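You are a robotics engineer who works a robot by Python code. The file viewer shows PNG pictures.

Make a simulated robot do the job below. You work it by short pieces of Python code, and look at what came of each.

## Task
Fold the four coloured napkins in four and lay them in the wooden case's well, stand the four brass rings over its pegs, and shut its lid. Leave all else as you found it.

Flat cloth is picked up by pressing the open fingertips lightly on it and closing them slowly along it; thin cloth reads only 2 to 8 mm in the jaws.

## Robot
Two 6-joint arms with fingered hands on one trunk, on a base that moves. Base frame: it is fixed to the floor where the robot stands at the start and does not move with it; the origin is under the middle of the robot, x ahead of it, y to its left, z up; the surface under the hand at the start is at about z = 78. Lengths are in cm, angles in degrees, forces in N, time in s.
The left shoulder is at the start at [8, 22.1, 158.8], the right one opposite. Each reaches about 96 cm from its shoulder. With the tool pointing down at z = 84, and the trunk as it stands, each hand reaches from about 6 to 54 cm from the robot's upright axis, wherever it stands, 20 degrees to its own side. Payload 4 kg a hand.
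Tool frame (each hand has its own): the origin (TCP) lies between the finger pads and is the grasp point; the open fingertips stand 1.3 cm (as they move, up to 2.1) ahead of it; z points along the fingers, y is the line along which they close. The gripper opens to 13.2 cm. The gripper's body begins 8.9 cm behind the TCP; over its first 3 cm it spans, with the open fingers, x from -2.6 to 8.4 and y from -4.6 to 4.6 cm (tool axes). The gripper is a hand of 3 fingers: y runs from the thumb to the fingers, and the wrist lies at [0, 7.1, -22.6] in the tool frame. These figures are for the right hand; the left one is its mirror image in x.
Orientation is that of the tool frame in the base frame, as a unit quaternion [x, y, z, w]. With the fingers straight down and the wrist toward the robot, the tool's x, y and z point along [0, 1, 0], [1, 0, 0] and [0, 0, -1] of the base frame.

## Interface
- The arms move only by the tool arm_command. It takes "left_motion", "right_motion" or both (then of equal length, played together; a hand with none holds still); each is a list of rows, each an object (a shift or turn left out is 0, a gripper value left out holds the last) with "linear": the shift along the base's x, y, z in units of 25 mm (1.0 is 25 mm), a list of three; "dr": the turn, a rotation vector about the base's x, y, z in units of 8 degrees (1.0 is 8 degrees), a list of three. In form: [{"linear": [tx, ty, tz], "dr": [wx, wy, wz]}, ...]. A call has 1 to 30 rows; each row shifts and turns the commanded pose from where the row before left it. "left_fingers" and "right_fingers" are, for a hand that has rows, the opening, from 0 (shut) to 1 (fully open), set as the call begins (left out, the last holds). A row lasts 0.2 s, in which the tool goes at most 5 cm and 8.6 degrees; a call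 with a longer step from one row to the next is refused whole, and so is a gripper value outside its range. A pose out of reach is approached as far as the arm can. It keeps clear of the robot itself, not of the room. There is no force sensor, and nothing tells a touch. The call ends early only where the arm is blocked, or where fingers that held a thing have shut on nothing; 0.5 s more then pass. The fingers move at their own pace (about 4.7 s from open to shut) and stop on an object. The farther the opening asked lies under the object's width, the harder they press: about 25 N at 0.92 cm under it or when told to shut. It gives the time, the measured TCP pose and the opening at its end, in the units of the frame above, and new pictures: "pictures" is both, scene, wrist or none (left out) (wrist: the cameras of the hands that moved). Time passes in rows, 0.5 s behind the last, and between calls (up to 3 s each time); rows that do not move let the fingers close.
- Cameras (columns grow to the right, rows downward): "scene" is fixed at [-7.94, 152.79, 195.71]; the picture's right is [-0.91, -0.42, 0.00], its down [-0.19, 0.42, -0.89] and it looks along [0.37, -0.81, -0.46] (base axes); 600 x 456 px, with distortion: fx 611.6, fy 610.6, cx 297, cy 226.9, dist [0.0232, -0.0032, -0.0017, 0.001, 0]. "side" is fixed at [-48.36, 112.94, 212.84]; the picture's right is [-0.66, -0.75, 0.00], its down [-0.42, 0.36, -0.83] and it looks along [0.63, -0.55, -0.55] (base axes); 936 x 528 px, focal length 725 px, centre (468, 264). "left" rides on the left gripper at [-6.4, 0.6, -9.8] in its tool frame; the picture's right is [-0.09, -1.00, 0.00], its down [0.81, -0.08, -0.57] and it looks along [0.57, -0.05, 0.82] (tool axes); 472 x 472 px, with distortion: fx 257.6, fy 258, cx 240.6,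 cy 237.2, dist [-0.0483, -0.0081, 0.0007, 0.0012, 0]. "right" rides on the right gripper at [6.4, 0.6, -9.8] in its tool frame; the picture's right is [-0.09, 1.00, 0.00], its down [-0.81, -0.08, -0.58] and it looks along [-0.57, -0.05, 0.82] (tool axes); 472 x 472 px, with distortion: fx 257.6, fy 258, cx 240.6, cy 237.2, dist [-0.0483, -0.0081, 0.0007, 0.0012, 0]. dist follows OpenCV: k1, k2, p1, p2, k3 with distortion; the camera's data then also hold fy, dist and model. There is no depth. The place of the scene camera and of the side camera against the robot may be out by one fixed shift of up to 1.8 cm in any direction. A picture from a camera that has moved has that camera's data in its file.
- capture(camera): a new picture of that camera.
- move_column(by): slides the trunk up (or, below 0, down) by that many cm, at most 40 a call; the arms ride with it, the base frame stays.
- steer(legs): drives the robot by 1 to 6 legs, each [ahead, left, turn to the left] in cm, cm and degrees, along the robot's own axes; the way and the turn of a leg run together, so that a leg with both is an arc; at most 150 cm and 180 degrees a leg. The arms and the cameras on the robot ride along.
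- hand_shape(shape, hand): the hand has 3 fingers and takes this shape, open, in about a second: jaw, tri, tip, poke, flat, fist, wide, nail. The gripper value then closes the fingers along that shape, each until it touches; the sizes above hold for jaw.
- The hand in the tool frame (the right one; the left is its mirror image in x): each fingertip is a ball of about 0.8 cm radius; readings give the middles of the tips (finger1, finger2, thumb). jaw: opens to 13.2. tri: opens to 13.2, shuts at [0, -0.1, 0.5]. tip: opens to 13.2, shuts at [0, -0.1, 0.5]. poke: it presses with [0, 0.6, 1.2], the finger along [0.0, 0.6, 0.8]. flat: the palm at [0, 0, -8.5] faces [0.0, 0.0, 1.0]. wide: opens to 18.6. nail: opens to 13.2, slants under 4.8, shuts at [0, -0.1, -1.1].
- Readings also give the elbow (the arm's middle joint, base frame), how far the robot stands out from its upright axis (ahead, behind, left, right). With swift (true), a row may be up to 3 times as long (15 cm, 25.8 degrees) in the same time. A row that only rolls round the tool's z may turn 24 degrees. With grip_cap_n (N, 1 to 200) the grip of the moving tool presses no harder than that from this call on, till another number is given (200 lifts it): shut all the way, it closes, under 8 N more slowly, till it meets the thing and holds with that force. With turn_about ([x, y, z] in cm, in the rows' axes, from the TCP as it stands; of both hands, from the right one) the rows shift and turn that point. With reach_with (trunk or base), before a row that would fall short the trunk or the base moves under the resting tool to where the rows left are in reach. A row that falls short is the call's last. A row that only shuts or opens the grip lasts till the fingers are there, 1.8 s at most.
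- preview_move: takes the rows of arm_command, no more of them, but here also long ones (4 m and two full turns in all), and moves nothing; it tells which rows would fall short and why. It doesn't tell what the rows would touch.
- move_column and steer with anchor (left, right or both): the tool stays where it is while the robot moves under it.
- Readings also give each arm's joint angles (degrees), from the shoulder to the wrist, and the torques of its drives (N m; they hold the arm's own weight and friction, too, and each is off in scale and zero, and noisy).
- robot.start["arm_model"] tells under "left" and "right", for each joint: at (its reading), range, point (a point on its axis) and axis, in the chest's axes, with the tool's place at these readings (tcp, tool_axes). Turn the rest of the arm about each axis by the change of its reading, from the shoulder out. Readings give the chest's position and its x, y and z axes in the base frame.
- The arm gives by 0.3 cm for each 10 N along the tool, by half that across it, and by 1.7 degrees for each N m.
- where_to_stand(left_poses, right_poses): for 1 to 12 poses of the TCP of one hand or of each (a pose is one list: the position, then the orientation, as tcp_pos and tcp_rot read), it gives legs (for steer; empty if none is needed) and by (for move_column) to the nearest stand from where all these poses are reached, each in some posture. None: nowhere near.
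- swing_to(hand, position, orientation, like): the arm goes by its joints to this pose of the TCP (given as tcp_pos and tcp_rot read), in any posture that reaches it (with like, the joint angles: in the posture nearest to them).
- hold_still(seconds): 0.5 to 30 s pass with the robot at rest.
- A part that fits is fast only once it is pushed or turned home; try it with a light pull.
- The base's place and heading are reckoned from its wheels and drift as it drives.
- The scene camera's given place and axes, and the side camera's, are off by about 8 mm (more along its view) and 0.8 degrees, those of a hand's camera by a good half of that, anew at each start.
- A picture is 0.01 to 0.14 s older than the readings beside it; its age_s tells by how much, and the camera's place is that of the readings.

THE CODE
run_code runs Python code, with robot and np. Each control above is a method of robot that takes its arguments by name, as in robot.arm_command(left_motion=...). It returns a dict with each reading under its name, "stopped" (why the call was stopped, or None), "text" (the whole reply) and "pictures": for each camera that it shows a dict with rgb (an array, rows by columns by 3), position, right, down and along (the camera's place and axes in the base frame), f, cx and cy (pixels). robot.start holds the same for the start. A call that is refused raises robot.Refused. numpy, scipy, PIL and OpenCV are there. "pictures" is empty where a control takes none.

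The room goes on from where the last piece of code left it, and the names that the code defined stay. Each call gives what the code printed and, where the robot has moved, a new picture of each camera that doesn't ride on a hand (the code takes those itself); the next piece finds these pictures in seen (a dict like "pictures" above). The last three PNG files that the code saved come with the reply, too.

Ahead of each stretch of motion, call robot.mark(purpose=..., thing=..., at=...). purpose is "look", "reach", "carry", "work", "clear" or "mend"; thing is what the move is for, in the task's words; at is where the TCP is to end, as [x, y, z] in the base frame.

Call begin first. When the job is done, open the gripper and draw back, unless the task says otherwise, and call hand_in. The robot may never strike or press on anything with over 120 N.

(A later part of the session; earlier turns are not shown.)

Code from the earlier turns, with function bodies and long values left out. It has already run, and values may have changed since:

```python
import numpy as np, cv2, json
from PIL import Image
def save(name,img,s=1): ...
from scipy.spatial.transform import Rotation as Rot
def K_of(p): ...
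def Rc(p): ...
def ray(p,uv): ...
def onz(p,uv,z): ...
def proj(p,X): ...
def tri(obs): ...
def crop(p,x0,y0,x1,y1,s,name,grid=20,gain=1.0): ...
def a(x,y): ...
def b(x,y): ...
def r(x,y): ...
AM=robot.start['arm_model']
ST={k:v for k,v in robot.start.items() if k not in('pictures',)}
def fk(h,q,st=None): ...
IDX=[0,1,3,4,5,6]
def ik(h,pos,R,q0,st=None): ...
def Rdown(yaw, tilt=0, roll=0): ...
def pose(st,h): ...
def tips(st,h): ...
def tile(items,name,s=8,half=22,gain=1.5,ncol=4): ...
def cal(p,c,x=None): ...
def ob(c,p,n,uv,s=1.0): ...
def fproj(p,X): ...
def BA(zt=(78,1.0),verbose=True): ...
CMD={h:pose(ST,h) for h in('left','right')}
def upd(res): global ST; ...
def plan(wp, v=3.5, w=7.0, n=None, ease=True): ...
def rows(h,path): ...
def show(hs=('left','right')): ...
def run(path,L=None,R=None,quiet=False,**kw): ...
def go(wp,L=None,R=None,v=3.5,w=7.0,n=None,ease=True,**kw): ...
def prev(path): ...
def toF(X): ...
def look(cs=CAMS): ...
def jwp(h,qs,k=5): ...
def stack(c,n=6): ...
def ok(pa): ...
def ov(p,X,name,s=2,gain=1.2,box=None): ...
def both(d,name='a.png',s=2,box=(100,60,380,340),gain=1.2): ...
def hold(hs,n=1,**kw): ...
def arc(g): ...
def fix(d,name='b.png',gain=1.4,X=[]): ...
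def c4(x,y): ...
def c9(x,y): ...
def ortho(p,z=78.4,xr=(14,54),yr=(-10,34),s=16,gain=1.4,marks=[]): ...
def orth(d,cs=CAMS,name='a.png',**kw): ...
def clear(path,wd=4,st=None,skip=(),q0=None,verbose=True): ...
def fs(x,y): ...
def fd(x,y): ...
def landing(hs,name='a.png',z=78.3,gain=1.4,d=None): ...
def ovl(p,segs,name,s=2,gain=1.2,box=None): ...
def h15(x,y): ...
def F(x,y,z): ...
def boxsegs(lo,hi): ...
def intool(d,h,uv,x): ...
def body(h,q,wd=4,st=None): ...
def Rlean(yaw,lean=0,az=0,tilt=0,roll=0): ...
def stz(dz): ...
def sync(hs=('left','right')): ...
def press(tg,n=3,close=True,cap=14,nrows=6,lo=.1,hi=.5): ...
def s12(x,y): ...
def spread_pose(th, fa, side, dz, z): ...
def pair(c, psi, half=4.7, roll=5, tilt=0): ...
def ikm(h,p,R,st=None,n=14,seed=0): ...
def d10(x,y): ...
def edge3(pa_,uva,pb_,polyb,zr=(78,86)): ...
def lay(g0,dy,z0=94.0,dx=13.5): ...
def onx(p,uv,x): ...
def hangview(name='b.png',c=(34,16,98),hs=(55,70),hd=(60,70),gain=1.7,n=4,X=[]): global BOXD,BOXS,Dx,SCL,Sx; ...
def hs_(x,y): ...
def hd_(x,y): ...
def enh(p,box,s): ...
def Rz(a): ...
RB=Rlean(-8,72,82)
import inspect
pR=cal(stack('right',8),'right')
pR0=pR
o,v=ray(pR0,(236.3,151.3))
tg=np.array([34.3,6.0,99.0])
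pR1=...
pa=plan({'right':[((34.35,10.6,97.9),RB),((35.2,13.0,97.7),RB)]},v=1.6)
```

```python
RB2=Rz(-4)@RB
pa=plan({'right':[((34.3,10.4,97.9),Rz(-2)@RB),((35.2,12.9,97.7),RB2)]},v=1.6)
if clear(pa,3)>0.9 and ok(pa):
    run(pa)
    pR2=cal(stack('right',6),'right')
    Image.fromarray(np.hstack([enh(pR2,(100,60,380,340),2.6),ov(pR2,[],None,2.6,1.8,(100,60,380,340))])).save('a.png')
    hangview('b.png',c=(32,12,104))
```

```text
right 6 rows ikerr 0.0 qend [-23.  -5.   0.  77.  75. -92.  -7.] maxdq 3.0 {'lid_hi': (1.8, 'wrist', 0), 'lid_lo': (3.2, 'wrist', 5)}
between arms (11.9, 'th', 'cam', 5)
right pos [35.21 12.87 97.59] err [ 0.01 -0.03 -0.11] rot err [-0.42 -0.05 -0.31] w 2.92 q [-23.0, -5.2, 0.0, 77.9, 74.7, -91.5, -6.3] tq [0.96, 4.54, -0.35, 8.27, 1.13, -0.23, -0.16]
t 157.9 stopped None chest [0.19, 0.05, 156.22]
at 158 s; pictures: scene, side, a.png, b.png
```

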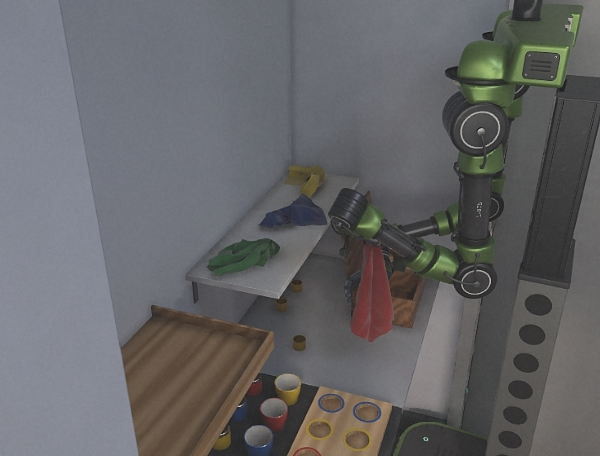

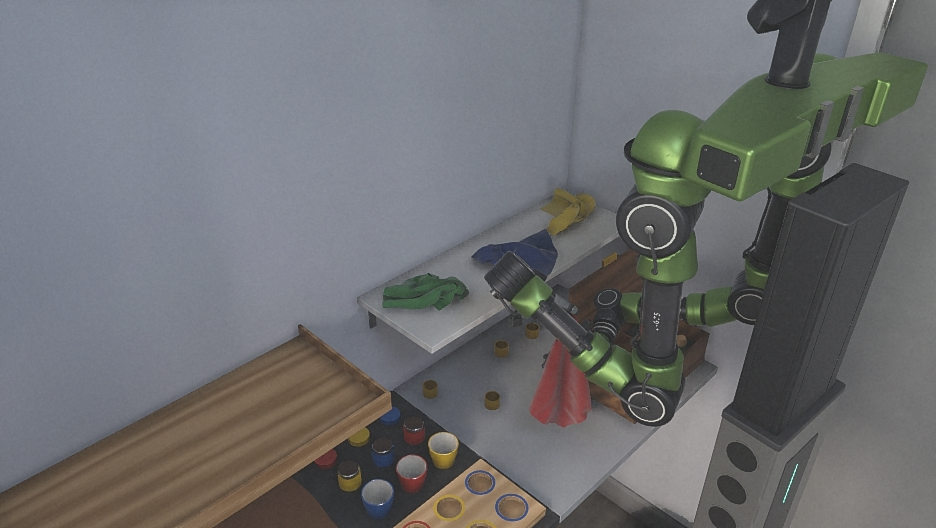

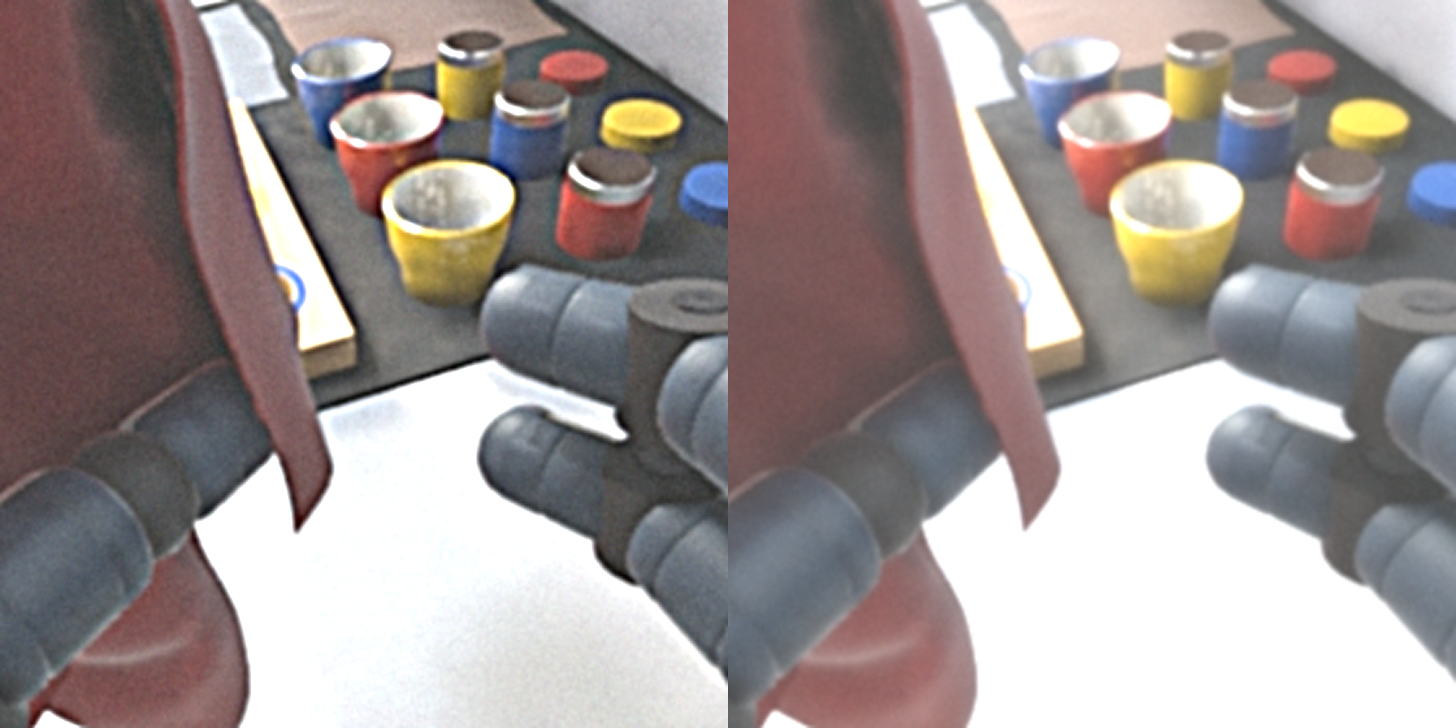

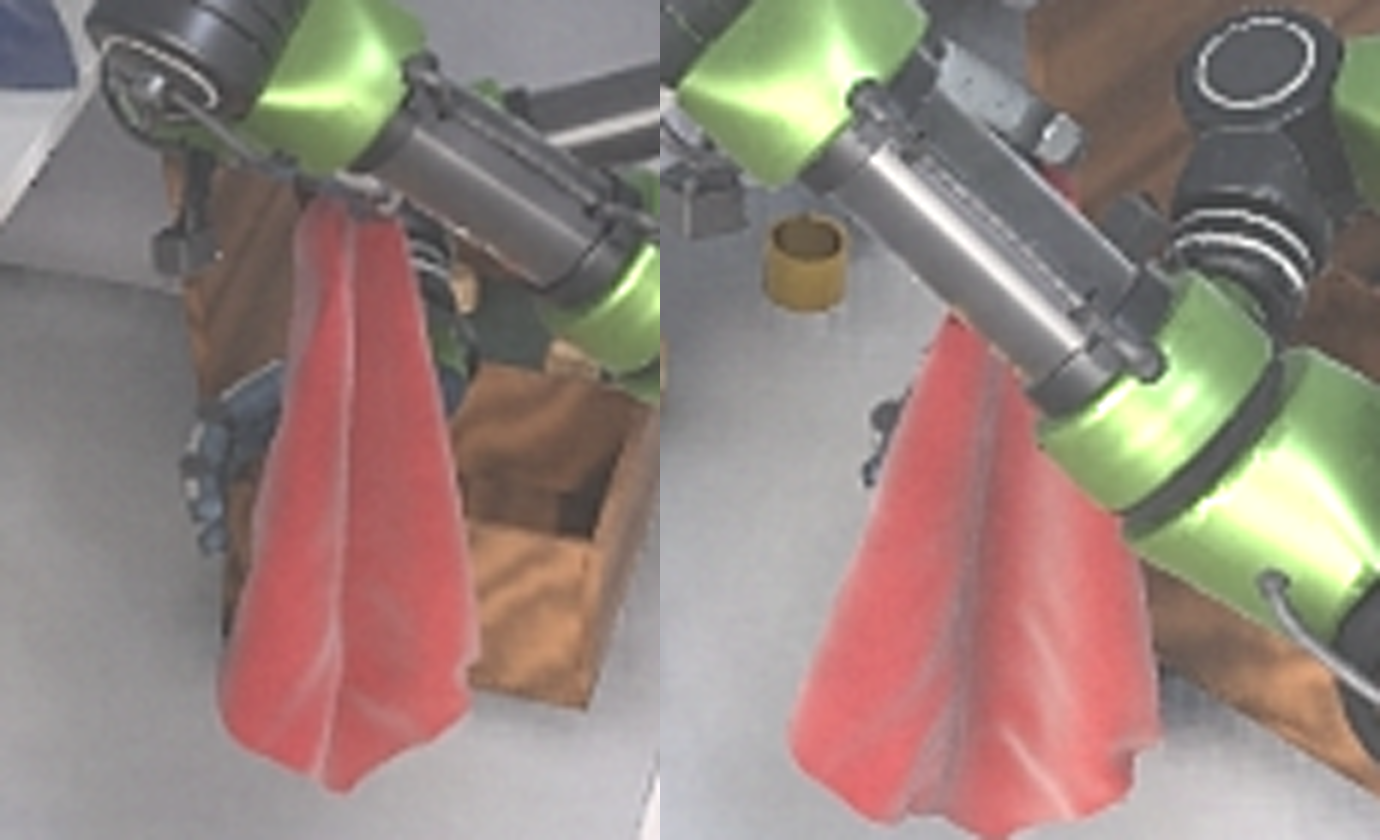

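```python
T,R=pose(ST,'right')
for z in (95.7,95.9):
    X=onz(pR2,(213.8,263.5),z);print(X.round(2),((X-T)@R).round(2))
X=onz(pR2,(227.5,241),95.9);print(X.round(2),((X-T)@R).round(2))
print(tips(ST,'right'))
```

```text
[33.53 12.57 95.7 ] [-1.99 -1.58 -0.02]
[33.54 12.45 95.9 ] [-1.84 -1.54 -0.2 ]
[34.35 13.42 95.9 ] [-1.49 -0.96  0.87]
[[37.59 13.21 98.57]
 [37.48 12.44 96.33]
 [32.96 13.79 97.52]]
at 158 s; pictures: none, as the robot has not moved
```

```python
p=CMD['right'][0]+RB2[:,2]*1.4+np.array([-0.1,0,0.45])
pa=plan({'right':[(p,RB2)]},n=2)
if clear(pa,3)>0.9 and ok(pa):
    run(pa)
    pR3=cal(stack('right',3),'right')
    hold(['right'],5,R=0,grip_cap_n=14)
    print(ST['right_fingertips'])
    pR4=cal(stack('right',6),'right')
    Image.fromarray(np.hstack([enh(pR3,(100,60,380,340),2.6),enh(pR4,(100,60,380,340),2.6)])).save('a.png')
```

```text
right 2 rows ikerr 0.0 qend [-25.  -4.   0.  76.  76. -90.  -6.] maxdq 1.0 {'lid_lo': (3.1, 'wrist', 1), 'lid_hi': (1.6, 'wrist', 1)}
between arms (11.2, 'th', 'cam', 1)
right pos [35.4  14.17 97.67] err [ 0.02 -0.03 -0.05] rot err [-0.41 -0.16 -0.28] w 2.92 q [-25.0, -4.1, 0.0, 77.1, 75.3, -89.7, -5.7] tq [0.92, 4.71, -0.59, 7.92, 1.21, -0.22, -0.21]
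t 159.0 stopped None chest [0.19, 0.06, 156.22]
right pos [35.39 14.16 97.66] err [ 0.01 -0.04 -0.06] rot err [-0.42 -0.05 -0.31] w 0.0 q [-25.0, -4.1, 0.0, 77.0, 75.3, -89.7, -5.7] tq [1.11, 5.24, -0.49, 7.66, 1.13, -0.26, -0.18]
t 161.4 stopped None chest [0.19, 0.06, 156.22]
[[1.21, 0.72, 0.69], [-1.16, 0.48, 0.57], [0.02, -0.65, 0.47]]
at 162 s; pictures: scene, side, a.png
```

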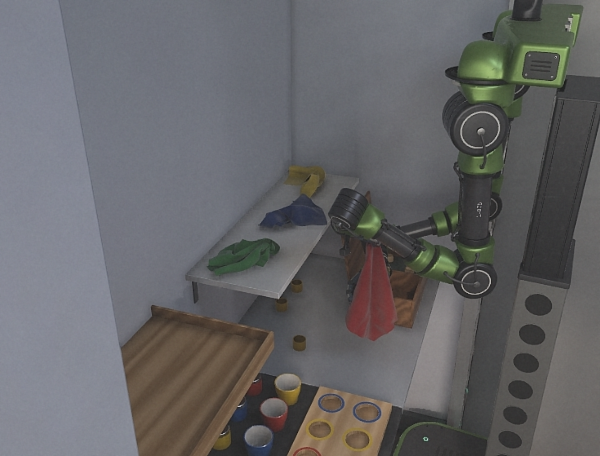

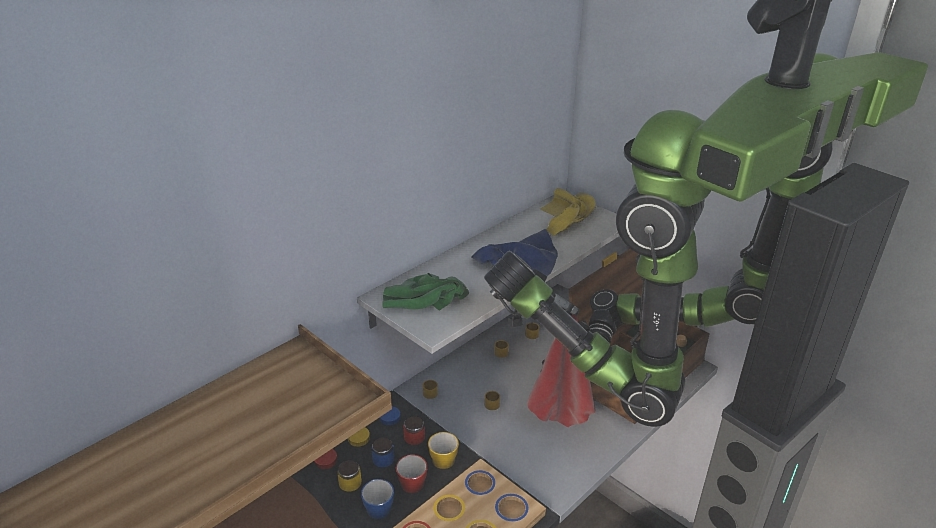

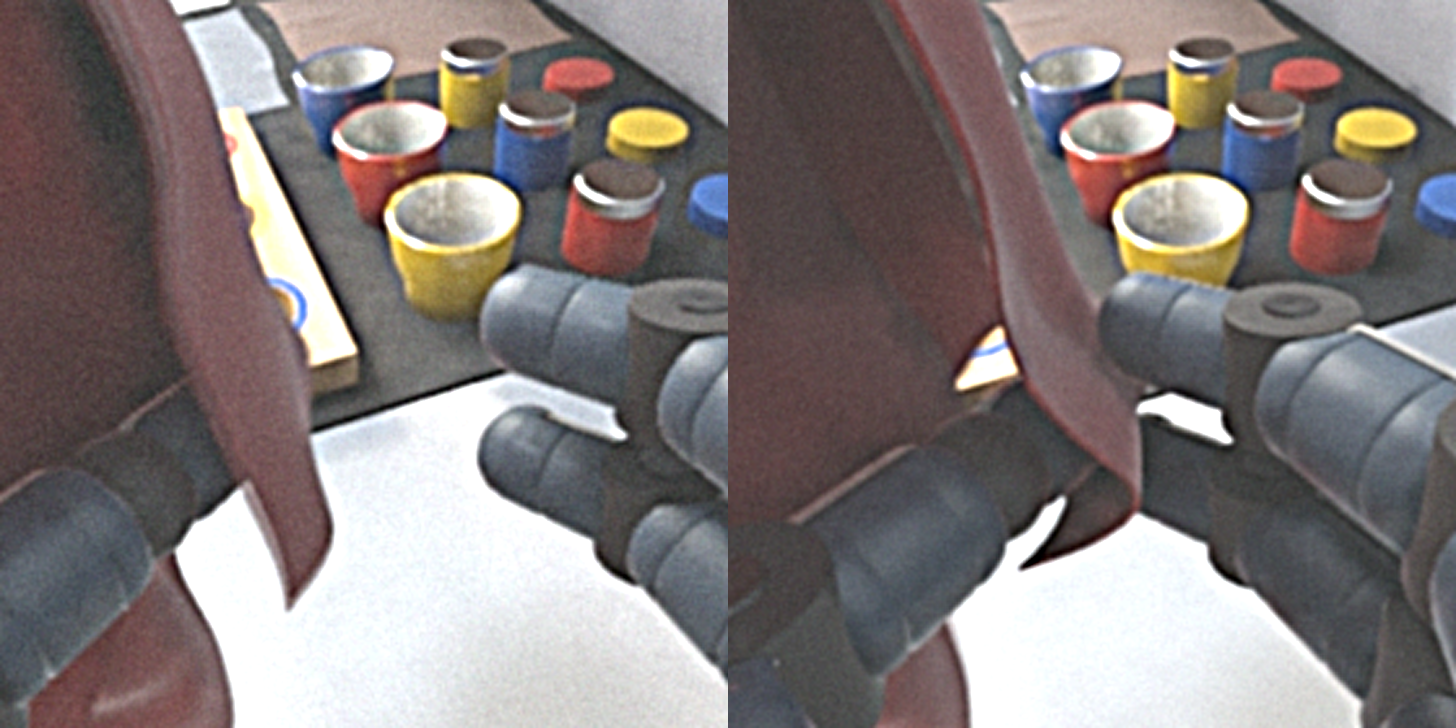

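```python
for h in('left','right'):
    print(h,AM[h]['range'],AM[h]['at'])
    print(np.array(AM[h]['point']),np.array(AM[h]['axis']))
print(IDX)
```

```text
left [[-107.0, 107.0], [-66.0, 124.0], [0.0, 0.0], [2.0, 147.0], [-164.0, 164.0], [-115.0, 115.0], [-172.0, 172.0]] [40.94, 37.27, 0.0, 77.41, -30.4, -115.25, -46.89]
[[  7.7   21.9   10.41]
 [  7.72  21.91   0.05]
 [ 12.88  26.38  -8.89]
 [ 27.2   38.8  -27.44]
 [ 35.91  46.35 -26.3 ]
 [ 51.85  60.19 -16.54]
 [ 49.44  62.33 -22.75]] [[-0.   -0.    1.  ]
 [ 0.66 -0.76  0.  ]
 [ 0.    0.    0.  ]
 [ 0.66 -0.76  0.  ]
 [-0.69 -0.59 -0.42]
 [ 0.73 -0.51 -0.46]
 [ 0.35 -0.31  0.89]]
right [[-107.0, 107.0], [-66.0, 124.0], [0.0, 0.0], [2.0, 147.0], [-164.0, 164.0], [-115.0, 115.0], [-172.0, 172.0]] [0.02, -21.04, 0.0, 109.62, 0.02, -99.88, -0.04]
[[  7.7  -22.27  10.36]
 [  7.72 -22.26   0.  ]
 [  3.7  -22.24 -10.5 ]
 [ -2.14 -22.21 -36.37]
 [  8.72 -22.21 -40.42]
 [ 31.97 -22.22 -40.96]
 [ 30.61 -22.21 -47.83]] [[ 0.    0.   -1.  ]
 [-0.   -1.   -0.  ]
 [ 0.    0.    0.  ]
 [-0.   -1.   -0.  ]
 [ 1.   -0.   -0.02]
 [-0.   -1.   -0.  ]
 [-0.19  0.   -0.98]]
[0, 1, 3, 4, 5, 6]
at 162 s; pictures: none, as the robot has not moved
```

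```python
def yawof(R):
    # swing-twist: returns yaw, lean, az
    z=R[:,2];lean=np.degrees(np.arccos(np.clip(-z[2],-1,1)));az=np.degrees(np.arctan2(z[1],z[0]))
    a_=np.radians(az);S=Rot.from_rotvec(np.array([np.sin(a_),-np.cos(a_),0])*np.radians(lean)).as_matrix()
    y=(S.T@R)[:,1];return round(np.degrees(np.arctan2(y[1],y[0])),1),round(lean,1),round(az,1)
def tq(h,p,R,q0,st=None):
    q,e=ik(h,np.array(p,float),R,q0,st);return q.round(0).tolist(),round(e,2)
qL=ST['left_joint angles'];qR=ST['right_joint angles']
for p in [(22.5,5,106),(22.5,15,93),(22.5,5,80)]:
    for yaw,le,az in [(-200,20,-60),(-210,20,-90),(-215,0,0),(-225,15,-150),(-235,25,-170),(-195,0,0),(-190,10,-90)]:
        print('L',p,yaw,le,az,tq('left',p,Rlean(yaw,le,az),[-40,0,0,110,0,-90,-160]))
for p in [(44,6.5,106),(43.5,16.5,93),(44,6.5,80)]:
    for yaw,le,az in [(94,0,0),(94,20,45),(94,35,45),(110,25,30),(130,20,30)]:
        print('R',p,yaw,le,az,tq('right',p,Rlean(yaw,le,az),[-40,20,0,70,0,-90,-60]))
```

```text
L (22.5, 5, 106) -200 20 -60 ([-63.0, -48.0, 0.0, 139.0, -38.0, -46.0, -117.0], np.float64(0.0))
L (22.5, 5, 106) -210 20 -90 ([-36.0, -45.0, 0.0, 140.0, 11.0, -43.0, -172.0], np.float64(0.1))
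L (22.5, 5, 106) -215 0 0 ([-56.0, -35.0, 0.0, 140.0, -14.0, -68.0, -158.0], np.float64(0.0))
L (22.5, 5, 106) -225 15 -150 ([-45.0, -33.0, 0.0, 139.0, 7.0, -70.0, -172.0], np.float64(3.57))
L (22.5, 5, 106) -235 25 -170 ([-46.0, -24.0, 0.0, 136.0, 15.0, -85.0, -172.0], np.float64(7.67))
L (22.5, 5, 106) -195 0 0 ([-63.0, -32.0, 0.0, 139.0, -29.0, -79.0, -133.0], np.float64(0.0))
L (22.5, 5, 106) -190 10 -90 ([-57.0, -38.0, 0.0, 140.0, -26.0, -68.0, -127.0], np.float64(0.0))
L (22.5, 15, 93) -200 20 -60 ([-26.0, -51.0, 0.0, 117.0, 4.0, -10.0, -172.0], np.float64(2.74))
L (22.5, 15, 93) -210 20 -90 ([-34.0, -50.0, 0.0, 119.0, 5.0, -18.0, -172.0], np.float64(6.39))
L (22.5, 15, 93) -215 0 0 ([-38.0, -45.0, 0.0, 122.0, -8.0, -37.0, -172.0], np.float64(2.42))
L (22.5, 15, 93) -225 15 -150 ([-45.0, -44.0, 0.0, 122.0, -0.0, -41.0, -172.0], np.float64(8.91))
L (22.5, 15, 93) -235 25 -170 ([-51.0, -41.0, 0.0, 122.0, 3.0, -52.0, -172.0], np.float64(13.35))
L (22.5, 15, 93) -195 0 0 ([-34.0, -44.0, 0.0, 122.0, -18.0, -41.0, -151.0], np.float64(0.0))
L (22.5, 15, 93) -190 10 -90 ([-17.0, -46.0, 0.0, 121.0, 4.0, -33.0, -172.0], np.float64(0.35))
L (22.5, 5, 80) -200 20 -60 ([-63.0, -32.0, 0.0, 86.0, -85.0, -27.0, -61.0], np.float64(0.0))
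L (22.5, 5, 80) -210 20 -90 ([-42.0, -31.0, 0.0, 88.0, 12.0, -4.0, -172.0], np.float64(1.05))
L (22.5, 5, 80) -215 0 0 ([-56.0, -27.0, 0.0, 90.0, -28.0, -29.0, -138.0], np.float64(0.0))
L (22.5, 5, 80) -225 15 -150 ([-49.0, -26.0, 0.0, 91.0, 5.0, -28.0, -172.0], np.float64(4.39))
L (22.5, 5, 80) -235 25 -170 ([-54.0, -23.0, 0.0, 90.0, 8.0, -37.0, -172.0], np.float64(9.53))
L (22.5, 5, 80) -195 0 0 ([-63.0, -25.0, 0.0, 89.0, -43.0, -44.0, -106.0], np.float64(0.0))
L (22.5, 5, 80) -190 10 -90 ([-57.0, -28.0, 0.0, 90.0, -46.0, -34.0, -97.0], np.float64(0.0))
R (44, 6.5, 106) 94 0 0 ([-43.0, 17.0, 0.0, 84.0, -36.0, -115.0, -67.0], np.float64(6.69))
R (44, 6.5, 106) 94 20 45 ([-45.0, 8.0, 0.0, 103.0, -33.0, -115.0, -57.0], np.float64(0.59))
R (44, 6.5, 106) 94 35 45 ([-45.0, -1.0, 0.0, 111.0, -30.0, -103.0, -48.0], np.float64(0.0))
R (44, 6.5, 106) 110 25 30 ([-50.0, 4.0, 0.0, 106.0, -44.0, -105.0, -64.0], np.float64(0.0))
R (44, 6.5, 106) 130 20 30 ([-51.0, 3.0, 0.0, 107.0, -47.0, -96.0, -83.0], np.float64(0.0))
R (43.5, 16.5, 93) 94 0 0 ([-53.0, 38.0, 0.0, 36.0, -26.0, -104.0, -41.0], np.float64(0.0))
R (43.5, 16.5, 93) 94 20 45 ([-54.0, 19.0, 0.0, 67.0, -28.0, -98.0, -36.0], np.float64(0.0))
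R (43.5, 16.5, 93) 94 35 45 ([-55.0, 10.0, 0.0, 77.0, -30.0, -87.0, -28.0], np.float64(0.0))
R (43.5, 16.5, 93) 110 25 30 ([-59.0, 16.0, 0.0, 68.0, -42.0, -92.0, -41.0], np.float64(0.0))
R (43.5, 16.5, 93) 130 20 30 ([-59.0, 15.0, 0.0, 69.0, -47.0, -85.0, -59.0], np.float64(0.0))
R (44, 6.5, 80) 94 0 0 ([-45.0, 37.0, 0.0, 12.0, -30.0, -78.0, -35.0], np.float64(1.3))
R (44, 6.5, 80) 94 20 45 ([-45.0, 15.0, 0.0, 50.0, -30.0, -76.0, -33.0], np.float64(0.0))
R (44, 6.5, 80) 94 35 45 ([-45.0, 6.0, 0.0, 59.0, -33.0, -63.0, -25.0], np.float64(0.0))
R (44, 6.5, 80) 110 25 30 ([-50.0, 11.0, 0.0, 51.0, -45.0, -70.0, -32.0], np.float64(0.0))
R (44, 6.5, 80) 130 20 30 ([-51.0, 11.0, 0.0, 51.0, -53.0, -65.0, -47.0], np.float64(0.0))
at 162 s; pictures: none, as the robot has not moved
```

```python
qa=np.array(ST['left_joint angles']);Lend=(np.array([22.8,5,107.]),Rlean(-215,0,0));qb,e=ik('left',*Lend,[-56,-35,0,140,-14,-68,-158]);print(qb,e)
Lw=[]
for u in np.linspace(0,1,7):
    q=qa+(qb-qa)*u;T,R,pp=fk('left',q);print(round(u,2),T.round(1),yawof(R),pp[5].round(0));Lw.append((T,R))
```

```text
[ -54.9   -34.31    0.    141.4   -13.47  -69.35 -159.64] 2.5819466939264027e-09
0.0 [ 30.4  14.8 118.9] (np.float64(171.8), np.float64(49.8), np.float64(-118.3)) [ 32.  32. 135.]
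0.17 [ 29.7  10.9 116. ] (np.float64(171.9), np.float64(45.0), np.float64(-123.7)) [ 32.  26. 134.]
0.33 [ 28.1   8.1 113. ] (np.float64(170.3), np.float64(38.3), np.float64(-130.1)) [ 31.  21. 133.]
0.5 [ 26.3   6.4 110.4] (np.float64(166.9), np.float64(30.2), np.float64(-137.5)) [ 28.  16. 132.]
0.67 [ 24.6   5.6 108.4] (np.float64(161.5), np.float64(20.9), np.float64(-145.9)) [ 25.  13. 131.]
0.83 [ 23.4   5.3 107.2] (np.float64(154.2), np.float64(10.8), np.float64(-155.3)) [ 21.  10. 130.]
1.0 [ 22.8   5.  107. ] (np.float64(145.0), np.float64(0.0), np.float64(9.8)) [ 17.   9. 130.]
at 162 s; pictures: none, as the robot has not moved
```

```python
print(yawof(CMD['right'][1]))
dz=[0,.3,.6,.7,.7,.5,0]
Lp=[(Lw[i][0]+[0,0,dz[i]],Lw[i][1]) for i in range(1,7)]
Rp=[((40,11.5,98.6),Rlean(-8,68,60)),((42.7,9.5,99.8),Rlean(10,60,50)),((44,8,101.6),Rlean(32,53,45)),((44.2,7,103.6),Rlean(55,46,45)),((43.9,6.6,105.6),Rlean(76,40,45)),((43.7,6.5,107),Rlean(94,35,45))]
pa=plan({'left':Lp,'right':Rp},v=2.2,w=6.5)
print([round(float(np.linalg.norm(a[0]-b[0])),1) for a,b in zip(pa['left'],pa['right'])])
print(clear(pa,0),ok(pa))
```

```text
(np.float64(-12.0), np.float64(72.0), np.float64(78.0))
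[21.5, 21.2, 20.9, 20.7, 20.5, 20.3, 20.2, 20.2, 20.2, 20.1, 20.1, 20.2, 20.2, 20.2, 20.2, 20.2, 20.3, 20.4, 20.5, 20.5, 20.5, 20.6, 20.7, 20.8, 20.9, 21.0]
left 26 rows ikerr 0.0 qend [ -55.  -34.    0.  141.  -13.  -69. -160.] maxdq 4.0 {}
right 26 rows ikerr 0.0 qend [ -45.   -1.    0.  113.  -30. -104.  -49.] maxdq 6.0 {'lid_hi': (1.7, 'wrist', 0), 'lid_lo': (3.5, 'wrist', 0), 'shelf': (3.4, 'f2', 17)}
between arms (0.7, 'flange', 'fore2', 25)
0.7 True
at 162 s; pictures: scene, side
```

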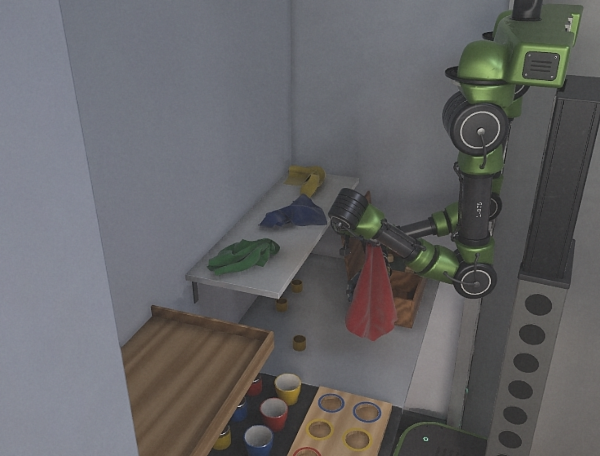

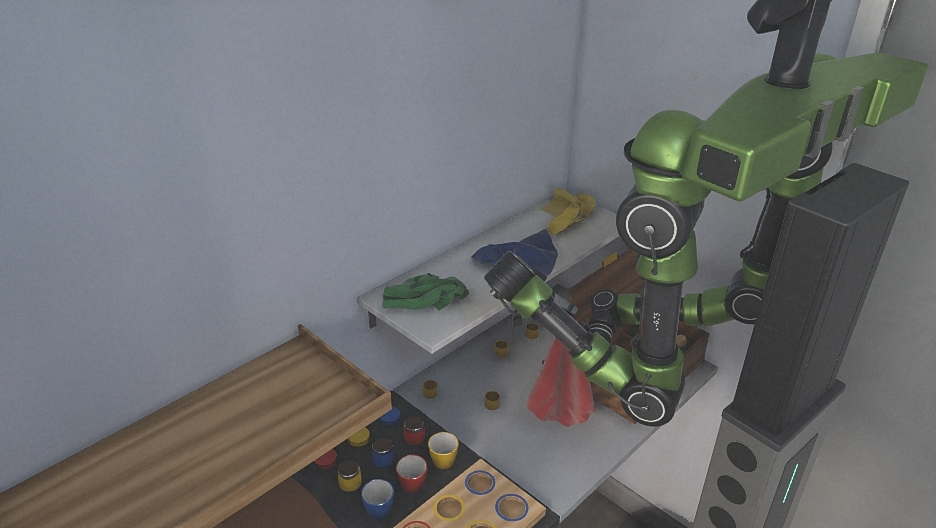

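```python
Rp=[((40,11.5,98.6),Rlean(-8,68,60)),((42.7,9.5,99.8),Rlean(10,60,52)),((44,8,101.6),Rlean(32,53,53)),((44.2,7,103.6),Rlean(55,47,58)),((43.9,6.6,105.6),Rlean(76,42,62)),((43.7,6.5,107),Rlean(94,38,66))]
Lp[-1]=(np.array([22.8,5,107.]),Rlean(-211,6,-75));Lp[-2]=(Lp[-2][0],Rlean(-204,13,-130))
pa=plan({'left':Lp,'right':Rp},v=2.2,w=6.5)
c_=clear(pa,0)
if c_>1.4 and ok(pa):
    robot.mark(purpose='work',thing='red napkin',at=[43.7,6.5,107])
    run(pa)
    d=look();hangview('b.png',c=(33,6,96),hs=(60,70),hd=(65,70))
    Image.fromarray(np.hstack([ov(d['left'],[],None,1.5,1.4),ov(d['right'],[],None,1.5,1.4)])).save('a.png')
```

```text
left 24 rows ikerr 0.0 qend [ -53.  -38.    0.  142.  -14.  -61. -154.] maxdq 5.0 {}
right 24 rows ikerr 0.0 qend [ -37.   -1.    0.  114.  -15. -103.  -56.] maxdq 6.0 {'lid_hi': (1.7, 'wrist', 0), 'lid_lo': (3.5, 'wrist', 0), 'shelf': (2.8, 'f2', 16)}
between arms (2.6, 'tb', 'cam', 13)
left pos [ 22.9    4.97 107.04] err [ 0.1  -0.03  0.04] rot err [ 0.28 -0.11  0.04] w 0.0 q [-54.7, -38.1, 0.0, 142.1, -15.6, -62.2, -152.7] tq [0.23, -3.69, 0.73, 8.61, -0.38, 0.72, 0.18]
right pos [ 43.72   6.47 106.96] err [ 0.02 -0.03 -0.04] rot err [ 0.27 -0.43  0.15] w 0.0 q [-36.8, -1.3, 0.0, 114.3, -15.0, -102.0, -55.7] tq [1.1, 6.39, -0.55, 8.92, -0.13, 0.36, 0.03]
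t 167.6 stopped None chest [0.14, 0.08, 156.22]
pic set 44
at 168 s; pictures: scene, side, b.png, a.png
```

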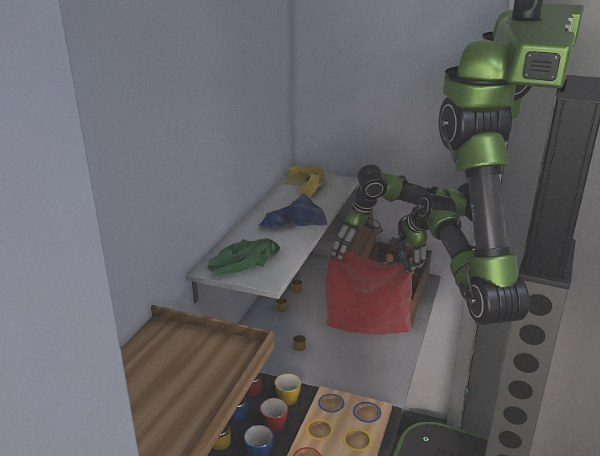

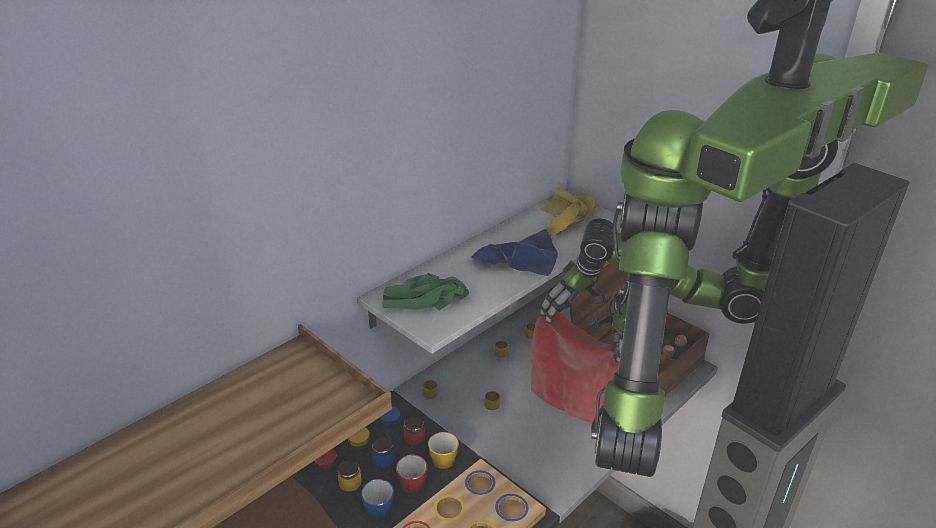

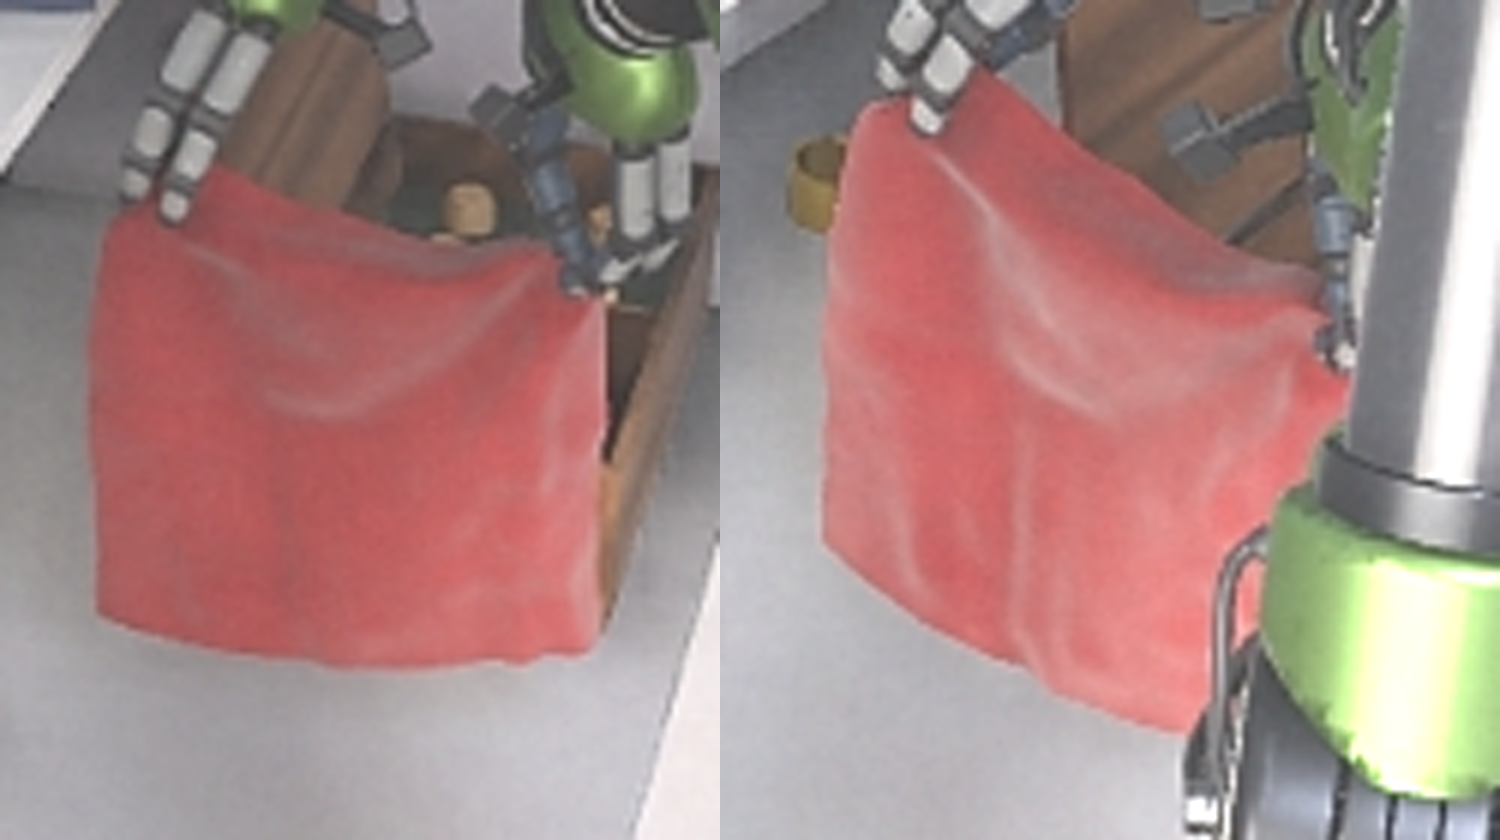

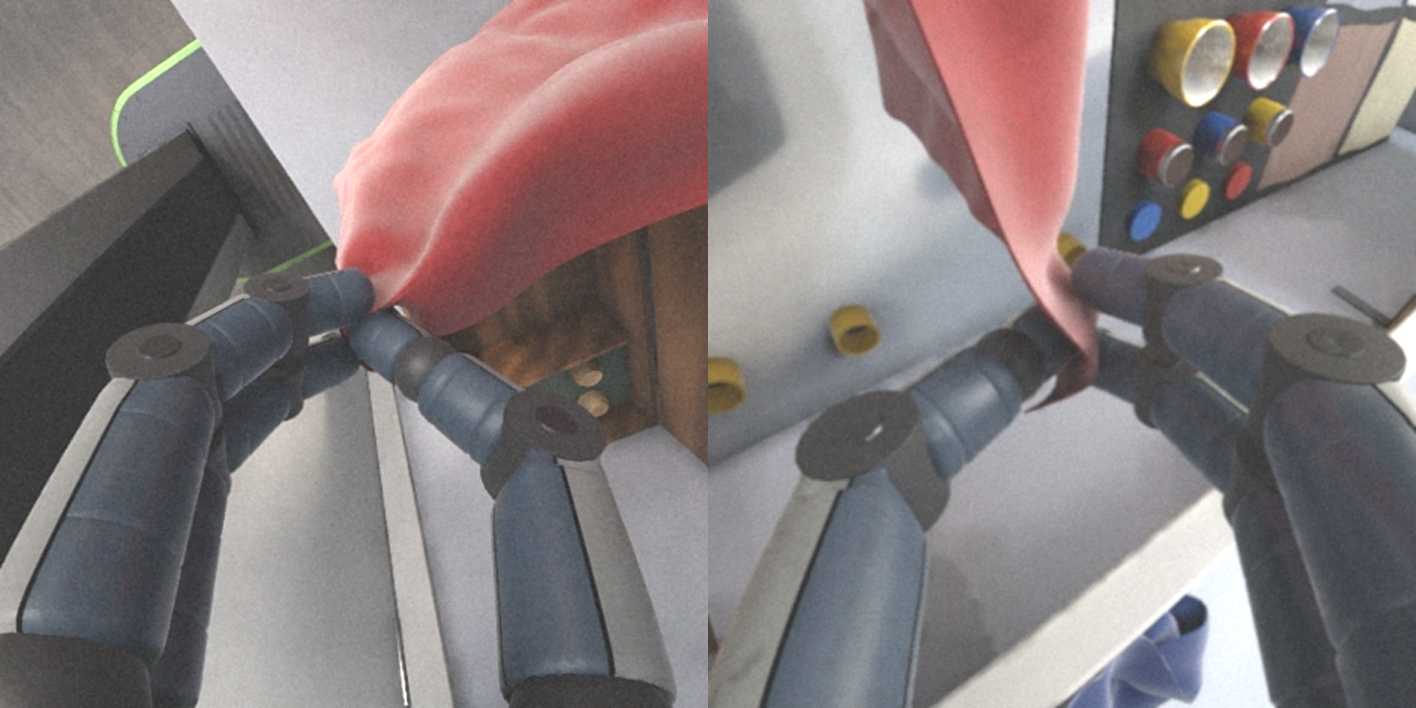

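```python
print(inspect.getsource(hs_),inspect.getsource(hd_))
print('c2',tri([hs_(98,612),hd_(825,541)]))
print('crease bottom',tri([hs_(318,662),hd_(1050,690)]))
def ony(o_,y):
    o,v=ray(*o_);return (o+v*(y-o[1])/v[1]).round(1)
for y in (4,5,6,7): print(y,'c3',ony(hs_(592,653),y),'topmid',ony(hs_(400,238),y),'nearedge top',ony(hs_(605,305),y),'faredge',ony(hs_(90,330),y))
pl=cal(d['left'],'left');pr=cal(d['right'],'right')
print('c3',tri([hs_(592,653),(pl,(336/1.5,182/1.5))]))
print('c3 r',tri([hs_(592,653),(pr,((886-708)/1.5,110/1.5))]))
print('c2 r',tri([hs_(98,612),(pr,((886-708)/1.5,110/1.5))]))
```

```text
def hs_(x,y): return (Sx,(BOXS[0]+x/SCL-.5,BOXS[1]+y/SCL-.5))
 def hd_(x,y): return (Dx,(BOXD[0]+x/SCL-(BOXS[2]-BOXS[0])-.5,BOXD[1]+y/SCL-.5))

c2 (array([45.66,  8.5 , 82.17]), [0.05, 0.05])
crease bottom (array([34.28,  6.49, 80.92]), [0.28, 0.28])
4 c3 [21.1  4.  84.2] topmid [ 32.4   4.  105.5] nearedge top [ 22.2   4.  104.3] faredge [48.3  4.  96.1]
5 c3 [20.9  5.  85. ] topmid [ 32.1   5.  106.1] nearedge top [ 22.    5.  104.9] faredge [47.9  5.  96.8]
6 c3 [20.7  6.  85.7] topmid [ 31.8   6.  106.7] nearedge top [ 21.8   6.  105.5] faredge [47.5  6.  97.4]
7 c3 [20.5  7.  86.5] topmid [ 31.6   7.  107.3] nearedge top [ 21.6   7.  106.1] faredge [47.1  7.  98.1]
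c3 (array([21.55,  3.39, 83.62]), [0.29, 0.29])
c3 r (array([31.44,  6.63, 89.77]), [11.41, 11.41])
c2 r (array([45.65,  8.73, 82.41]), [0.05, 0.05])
at 168 s; pictures: none, as the robot has not moved
```

```python
Lp=[((22.0,2.2,104.2),Rlean(-211,6,-75)),((21.7,9.5,96.8),Rlean(-203,3,-75)),((21.3,17.3,89.0),Rlean(-190,0,0))]
Rp=[((44.1,3.7,105.0),Rlean(94,36,66)),((43.8,11,97.6),Rlean(94,30,62)),((43.4,18.8,89.8),Rlean(94,24,58))]
pa=plan({'left':Lp,'right':Rp},v=1.6,w=6.5)
print([round(float(np.linalg.norm(a[0]-b[0])),1) for a,b in zip(pa['left'],pa['right'])])
c_=clear(pa,0)
if c_>1.2 and ok(pa):
    robot.mark(purpose='work',thing='red napkin',at=[43.4,18.8,89.8])
    run(pa)
    d=look();hangview('b.png',c=(33,12,84),hs=(60,60),hd=(65,60))
    Image.fromarray(np.hstack([ov(d['left'],[],None,1.5,1.4),ov(d['right'],[],None,1.5,1.4)])).save('a.png')
```

```text
[21.2, 21.6, 22.0, 22.2, 22.2, 22.3, 22.2, 22.2, 22.2, 22.2, 22.2, 22.2, 22.2, 22.2, 22.2, 22.2, 22.2, 22.2, 22.2]
left 19 rows ikerr 0.0 qend [ -28.  -44.    0.  114.  -22.  -33. -147.] maxdq 4.0 {}
right 19 rows ikerr 0.0 qend [-53.  21.   0.  59. -23. -88. -34.] maxdq 5.0 {'shelf': (3.7, 'f2', 0), 'lid_hi': (0.8, 'tb', 3)}
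between arms (5.9, 'flange', 'fore2', 3)
at 168 s; pictures: none, as the robot has not moved
```

```python
Lp=[((21.8,3.1,104.2),Rlean(-211,6,-75)),((21.6,10.3,96.8),Rlean(-203,3,-75)),((21.3,17.9,89.0),Rlean(-190,0,0))]
Rp=[((43.9,4.6,105.0),Rlean(94,36,64)),((43.7,11.8,97.6),Rlean(94,30,62)),((43.4,19.4,89.8),Rlean(94,24,58))]
pa=plan({'left':Lp,'right':Rp},v=1.6,w=6.5)
c_=clear(pa,0)
if c_>1.2 and ok(pa):
    robot.mark(purpose='work',thing='red napkin',at=[43.4,19.4,89.8])
    run(pa)
    d=look();hangview('b.png',c=(33,12,84),hs=(60,60),hd=(65,60))
    Image.fromarray(np.hstack([ov(d['left'],[],None,1.5,1.4),ov(d['right'],[],None,1.5,1.4)])).save('a.png')
```

```text
left 19 rows ikerr 0.0 qend [ -24.  -45.    0.  115.  -17.  -32. -154.] maxdq 4.0 {}
right 19 rows ikerr 0.0 qend [-54.  22.   0.  58. -23. -88. -33.] maxdq 5.0 {'shelf': (3.7, 'f2', 0), 'lid_hi': (1.7, 'tb', 2)}
between arms (5.9, 'flange', 'fore2', 0)
left pos [21.34 17.9  88.99] err [ 0.04  0.   -0.01] rot err [0.18 0.15 0.1 ] w 0.0 q [-26.7, -44.8, 0.0, 114.7, -20.2, -33.0, -150.0] tq [0.23, -6.44, 0.97, 7.92, -0.14, 0.25, 0.15]
right pos [43.35 19.37 89.74] err [-0.05 -0.03 -0.06] rot err [ 0.27 -0.25  0.32] w 0.0 q [-53.5, 20.6, 0.0, 59.3, -23.0, -87.8, -33.2] tq [1.45, 10.99, -0.51, 8.82, -0.45, 0.04, 0.13]
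t 173.3 stopped None chest [0.12, 0.19, 156.22]
pic set 45
at 173 s; pictures: scene, side, b.png, a.png
```

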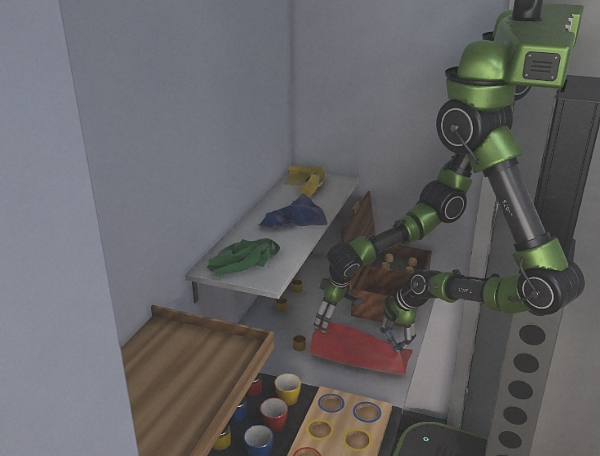

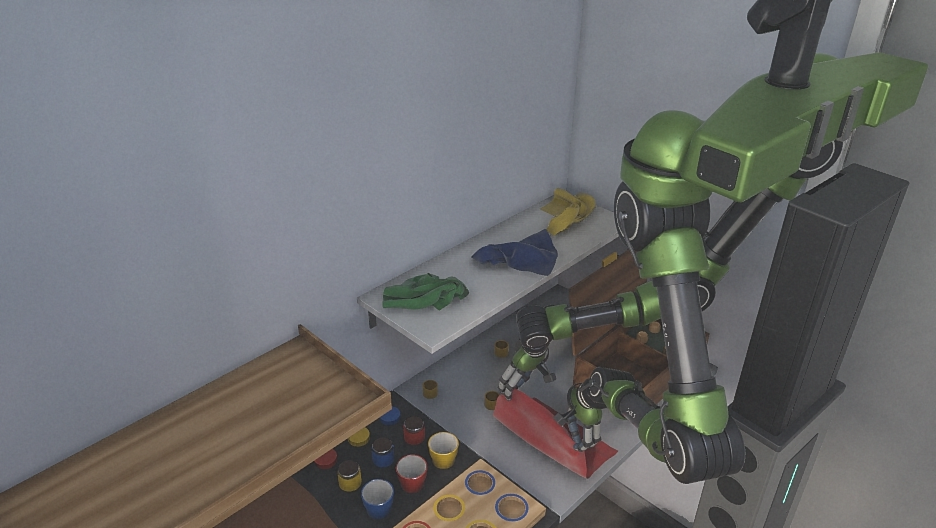

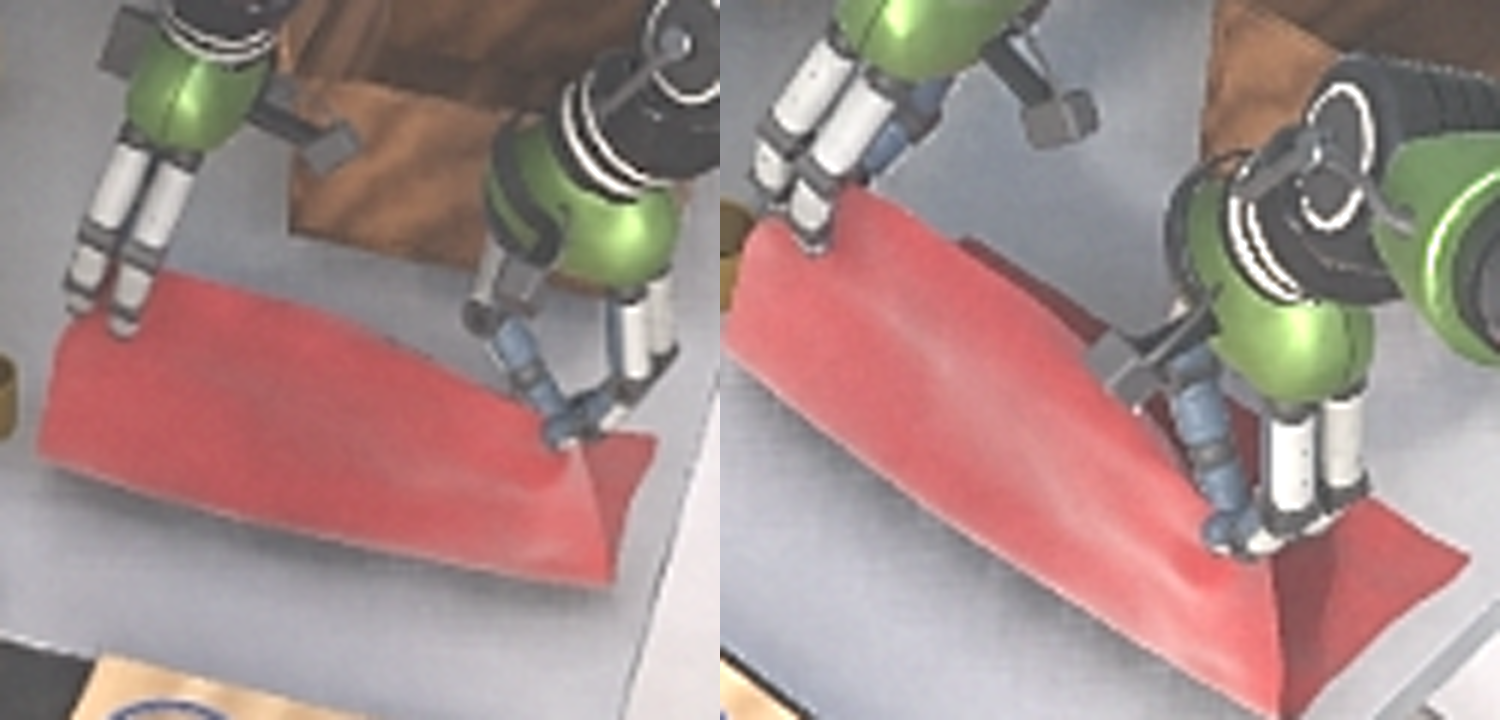

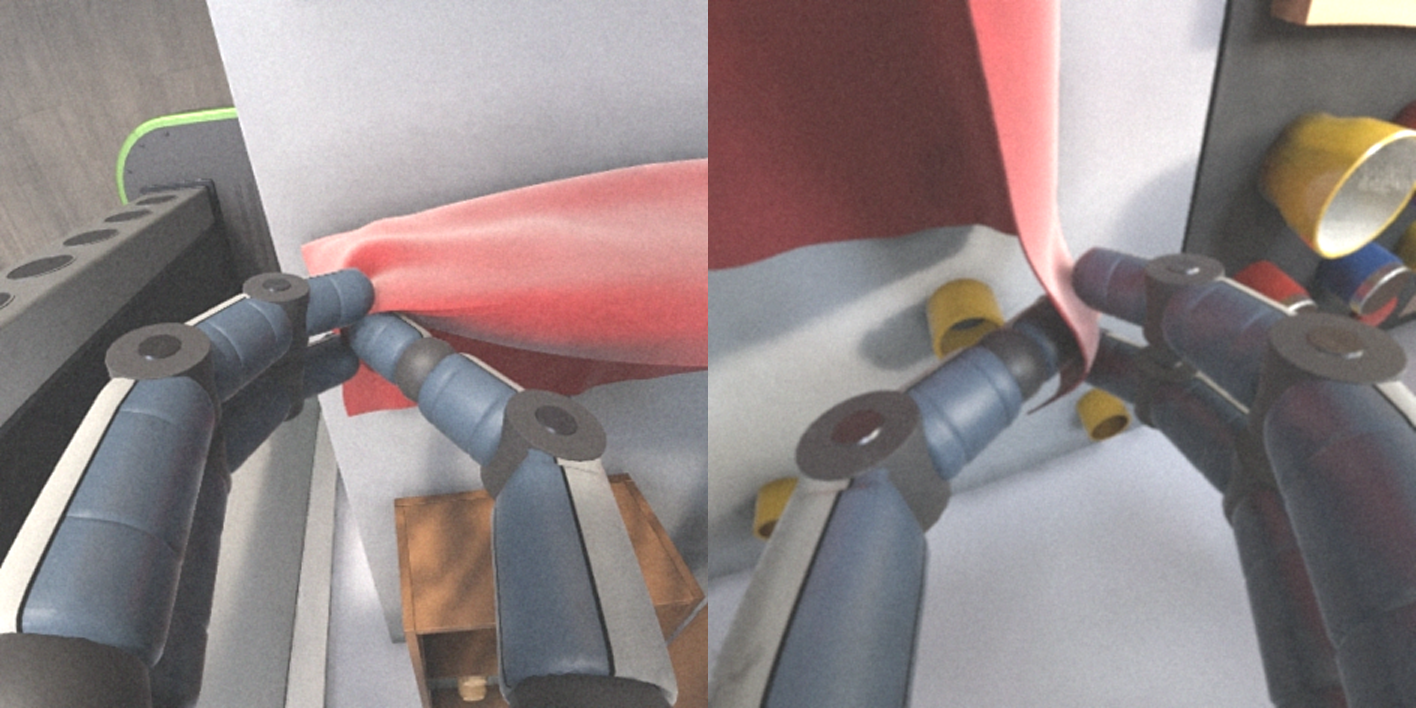

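```python
pl=cal(d['left'],'left');pr=cal(d['right'],'right')
print('c3',tri([hs_(657,437),hd_(1470,555),(pl,(348/1.5-.2,415/1.5))]))
print('c2',onz(*hd_(963,238),78.4))
for u in [(415,405),(590,388),(640,380),(705,372)]: print('edge',onz(pl,np.array(u)/1.5,78.4).round(1))
for u in [(712,270),(760,262),(820,243),(900,232),(960,226)]: print('faredge',onz(pr,(np.array(u)-[708,0])/1.5,78.4).round(1))
print('fold near',tri([hs_(612,583),(pl,(302/1.5,246/1.5))]))
print('fold mid',ony(hs_(300,535),20),ony(hs_(40,455),20),onz(pl,(560/1.5,185/1.5),80.5),onz(pl,(700/1.5,160/1.5),80.5))
orth(d,['side','left'],'a.png',xr=(15,52),yr=(-3,27),s=20)
```

```text
c3 (array([19.47,  4.92, 78.67]), [0.06, 0.17, 0.16])
c2 [45.95  7.16 78.4 ]
edge [24.2  5.5 78.4]
edge [36.3  6.1 78.4]
edge [39.7  6.5 78.4]
edge [44.2  6.8 78.4]
faredge [45.9  7.  78.4]
faredge [46.   9.  78.4]
faredge [45.7 11.6 78.4]
faredge [45.8 15.1 78.4]
faredge [46.1 17.9 78.4]
fold near (array([18.41, 17.83, 79.86]), [0.02, 0.02])
fold mid [33.1 20.  79.3] [46.6 20.  79.6] [30.44 19.99 80.5 ] [36.69 20.84 80.5 ]
at 173 s; pictures: a.png
```

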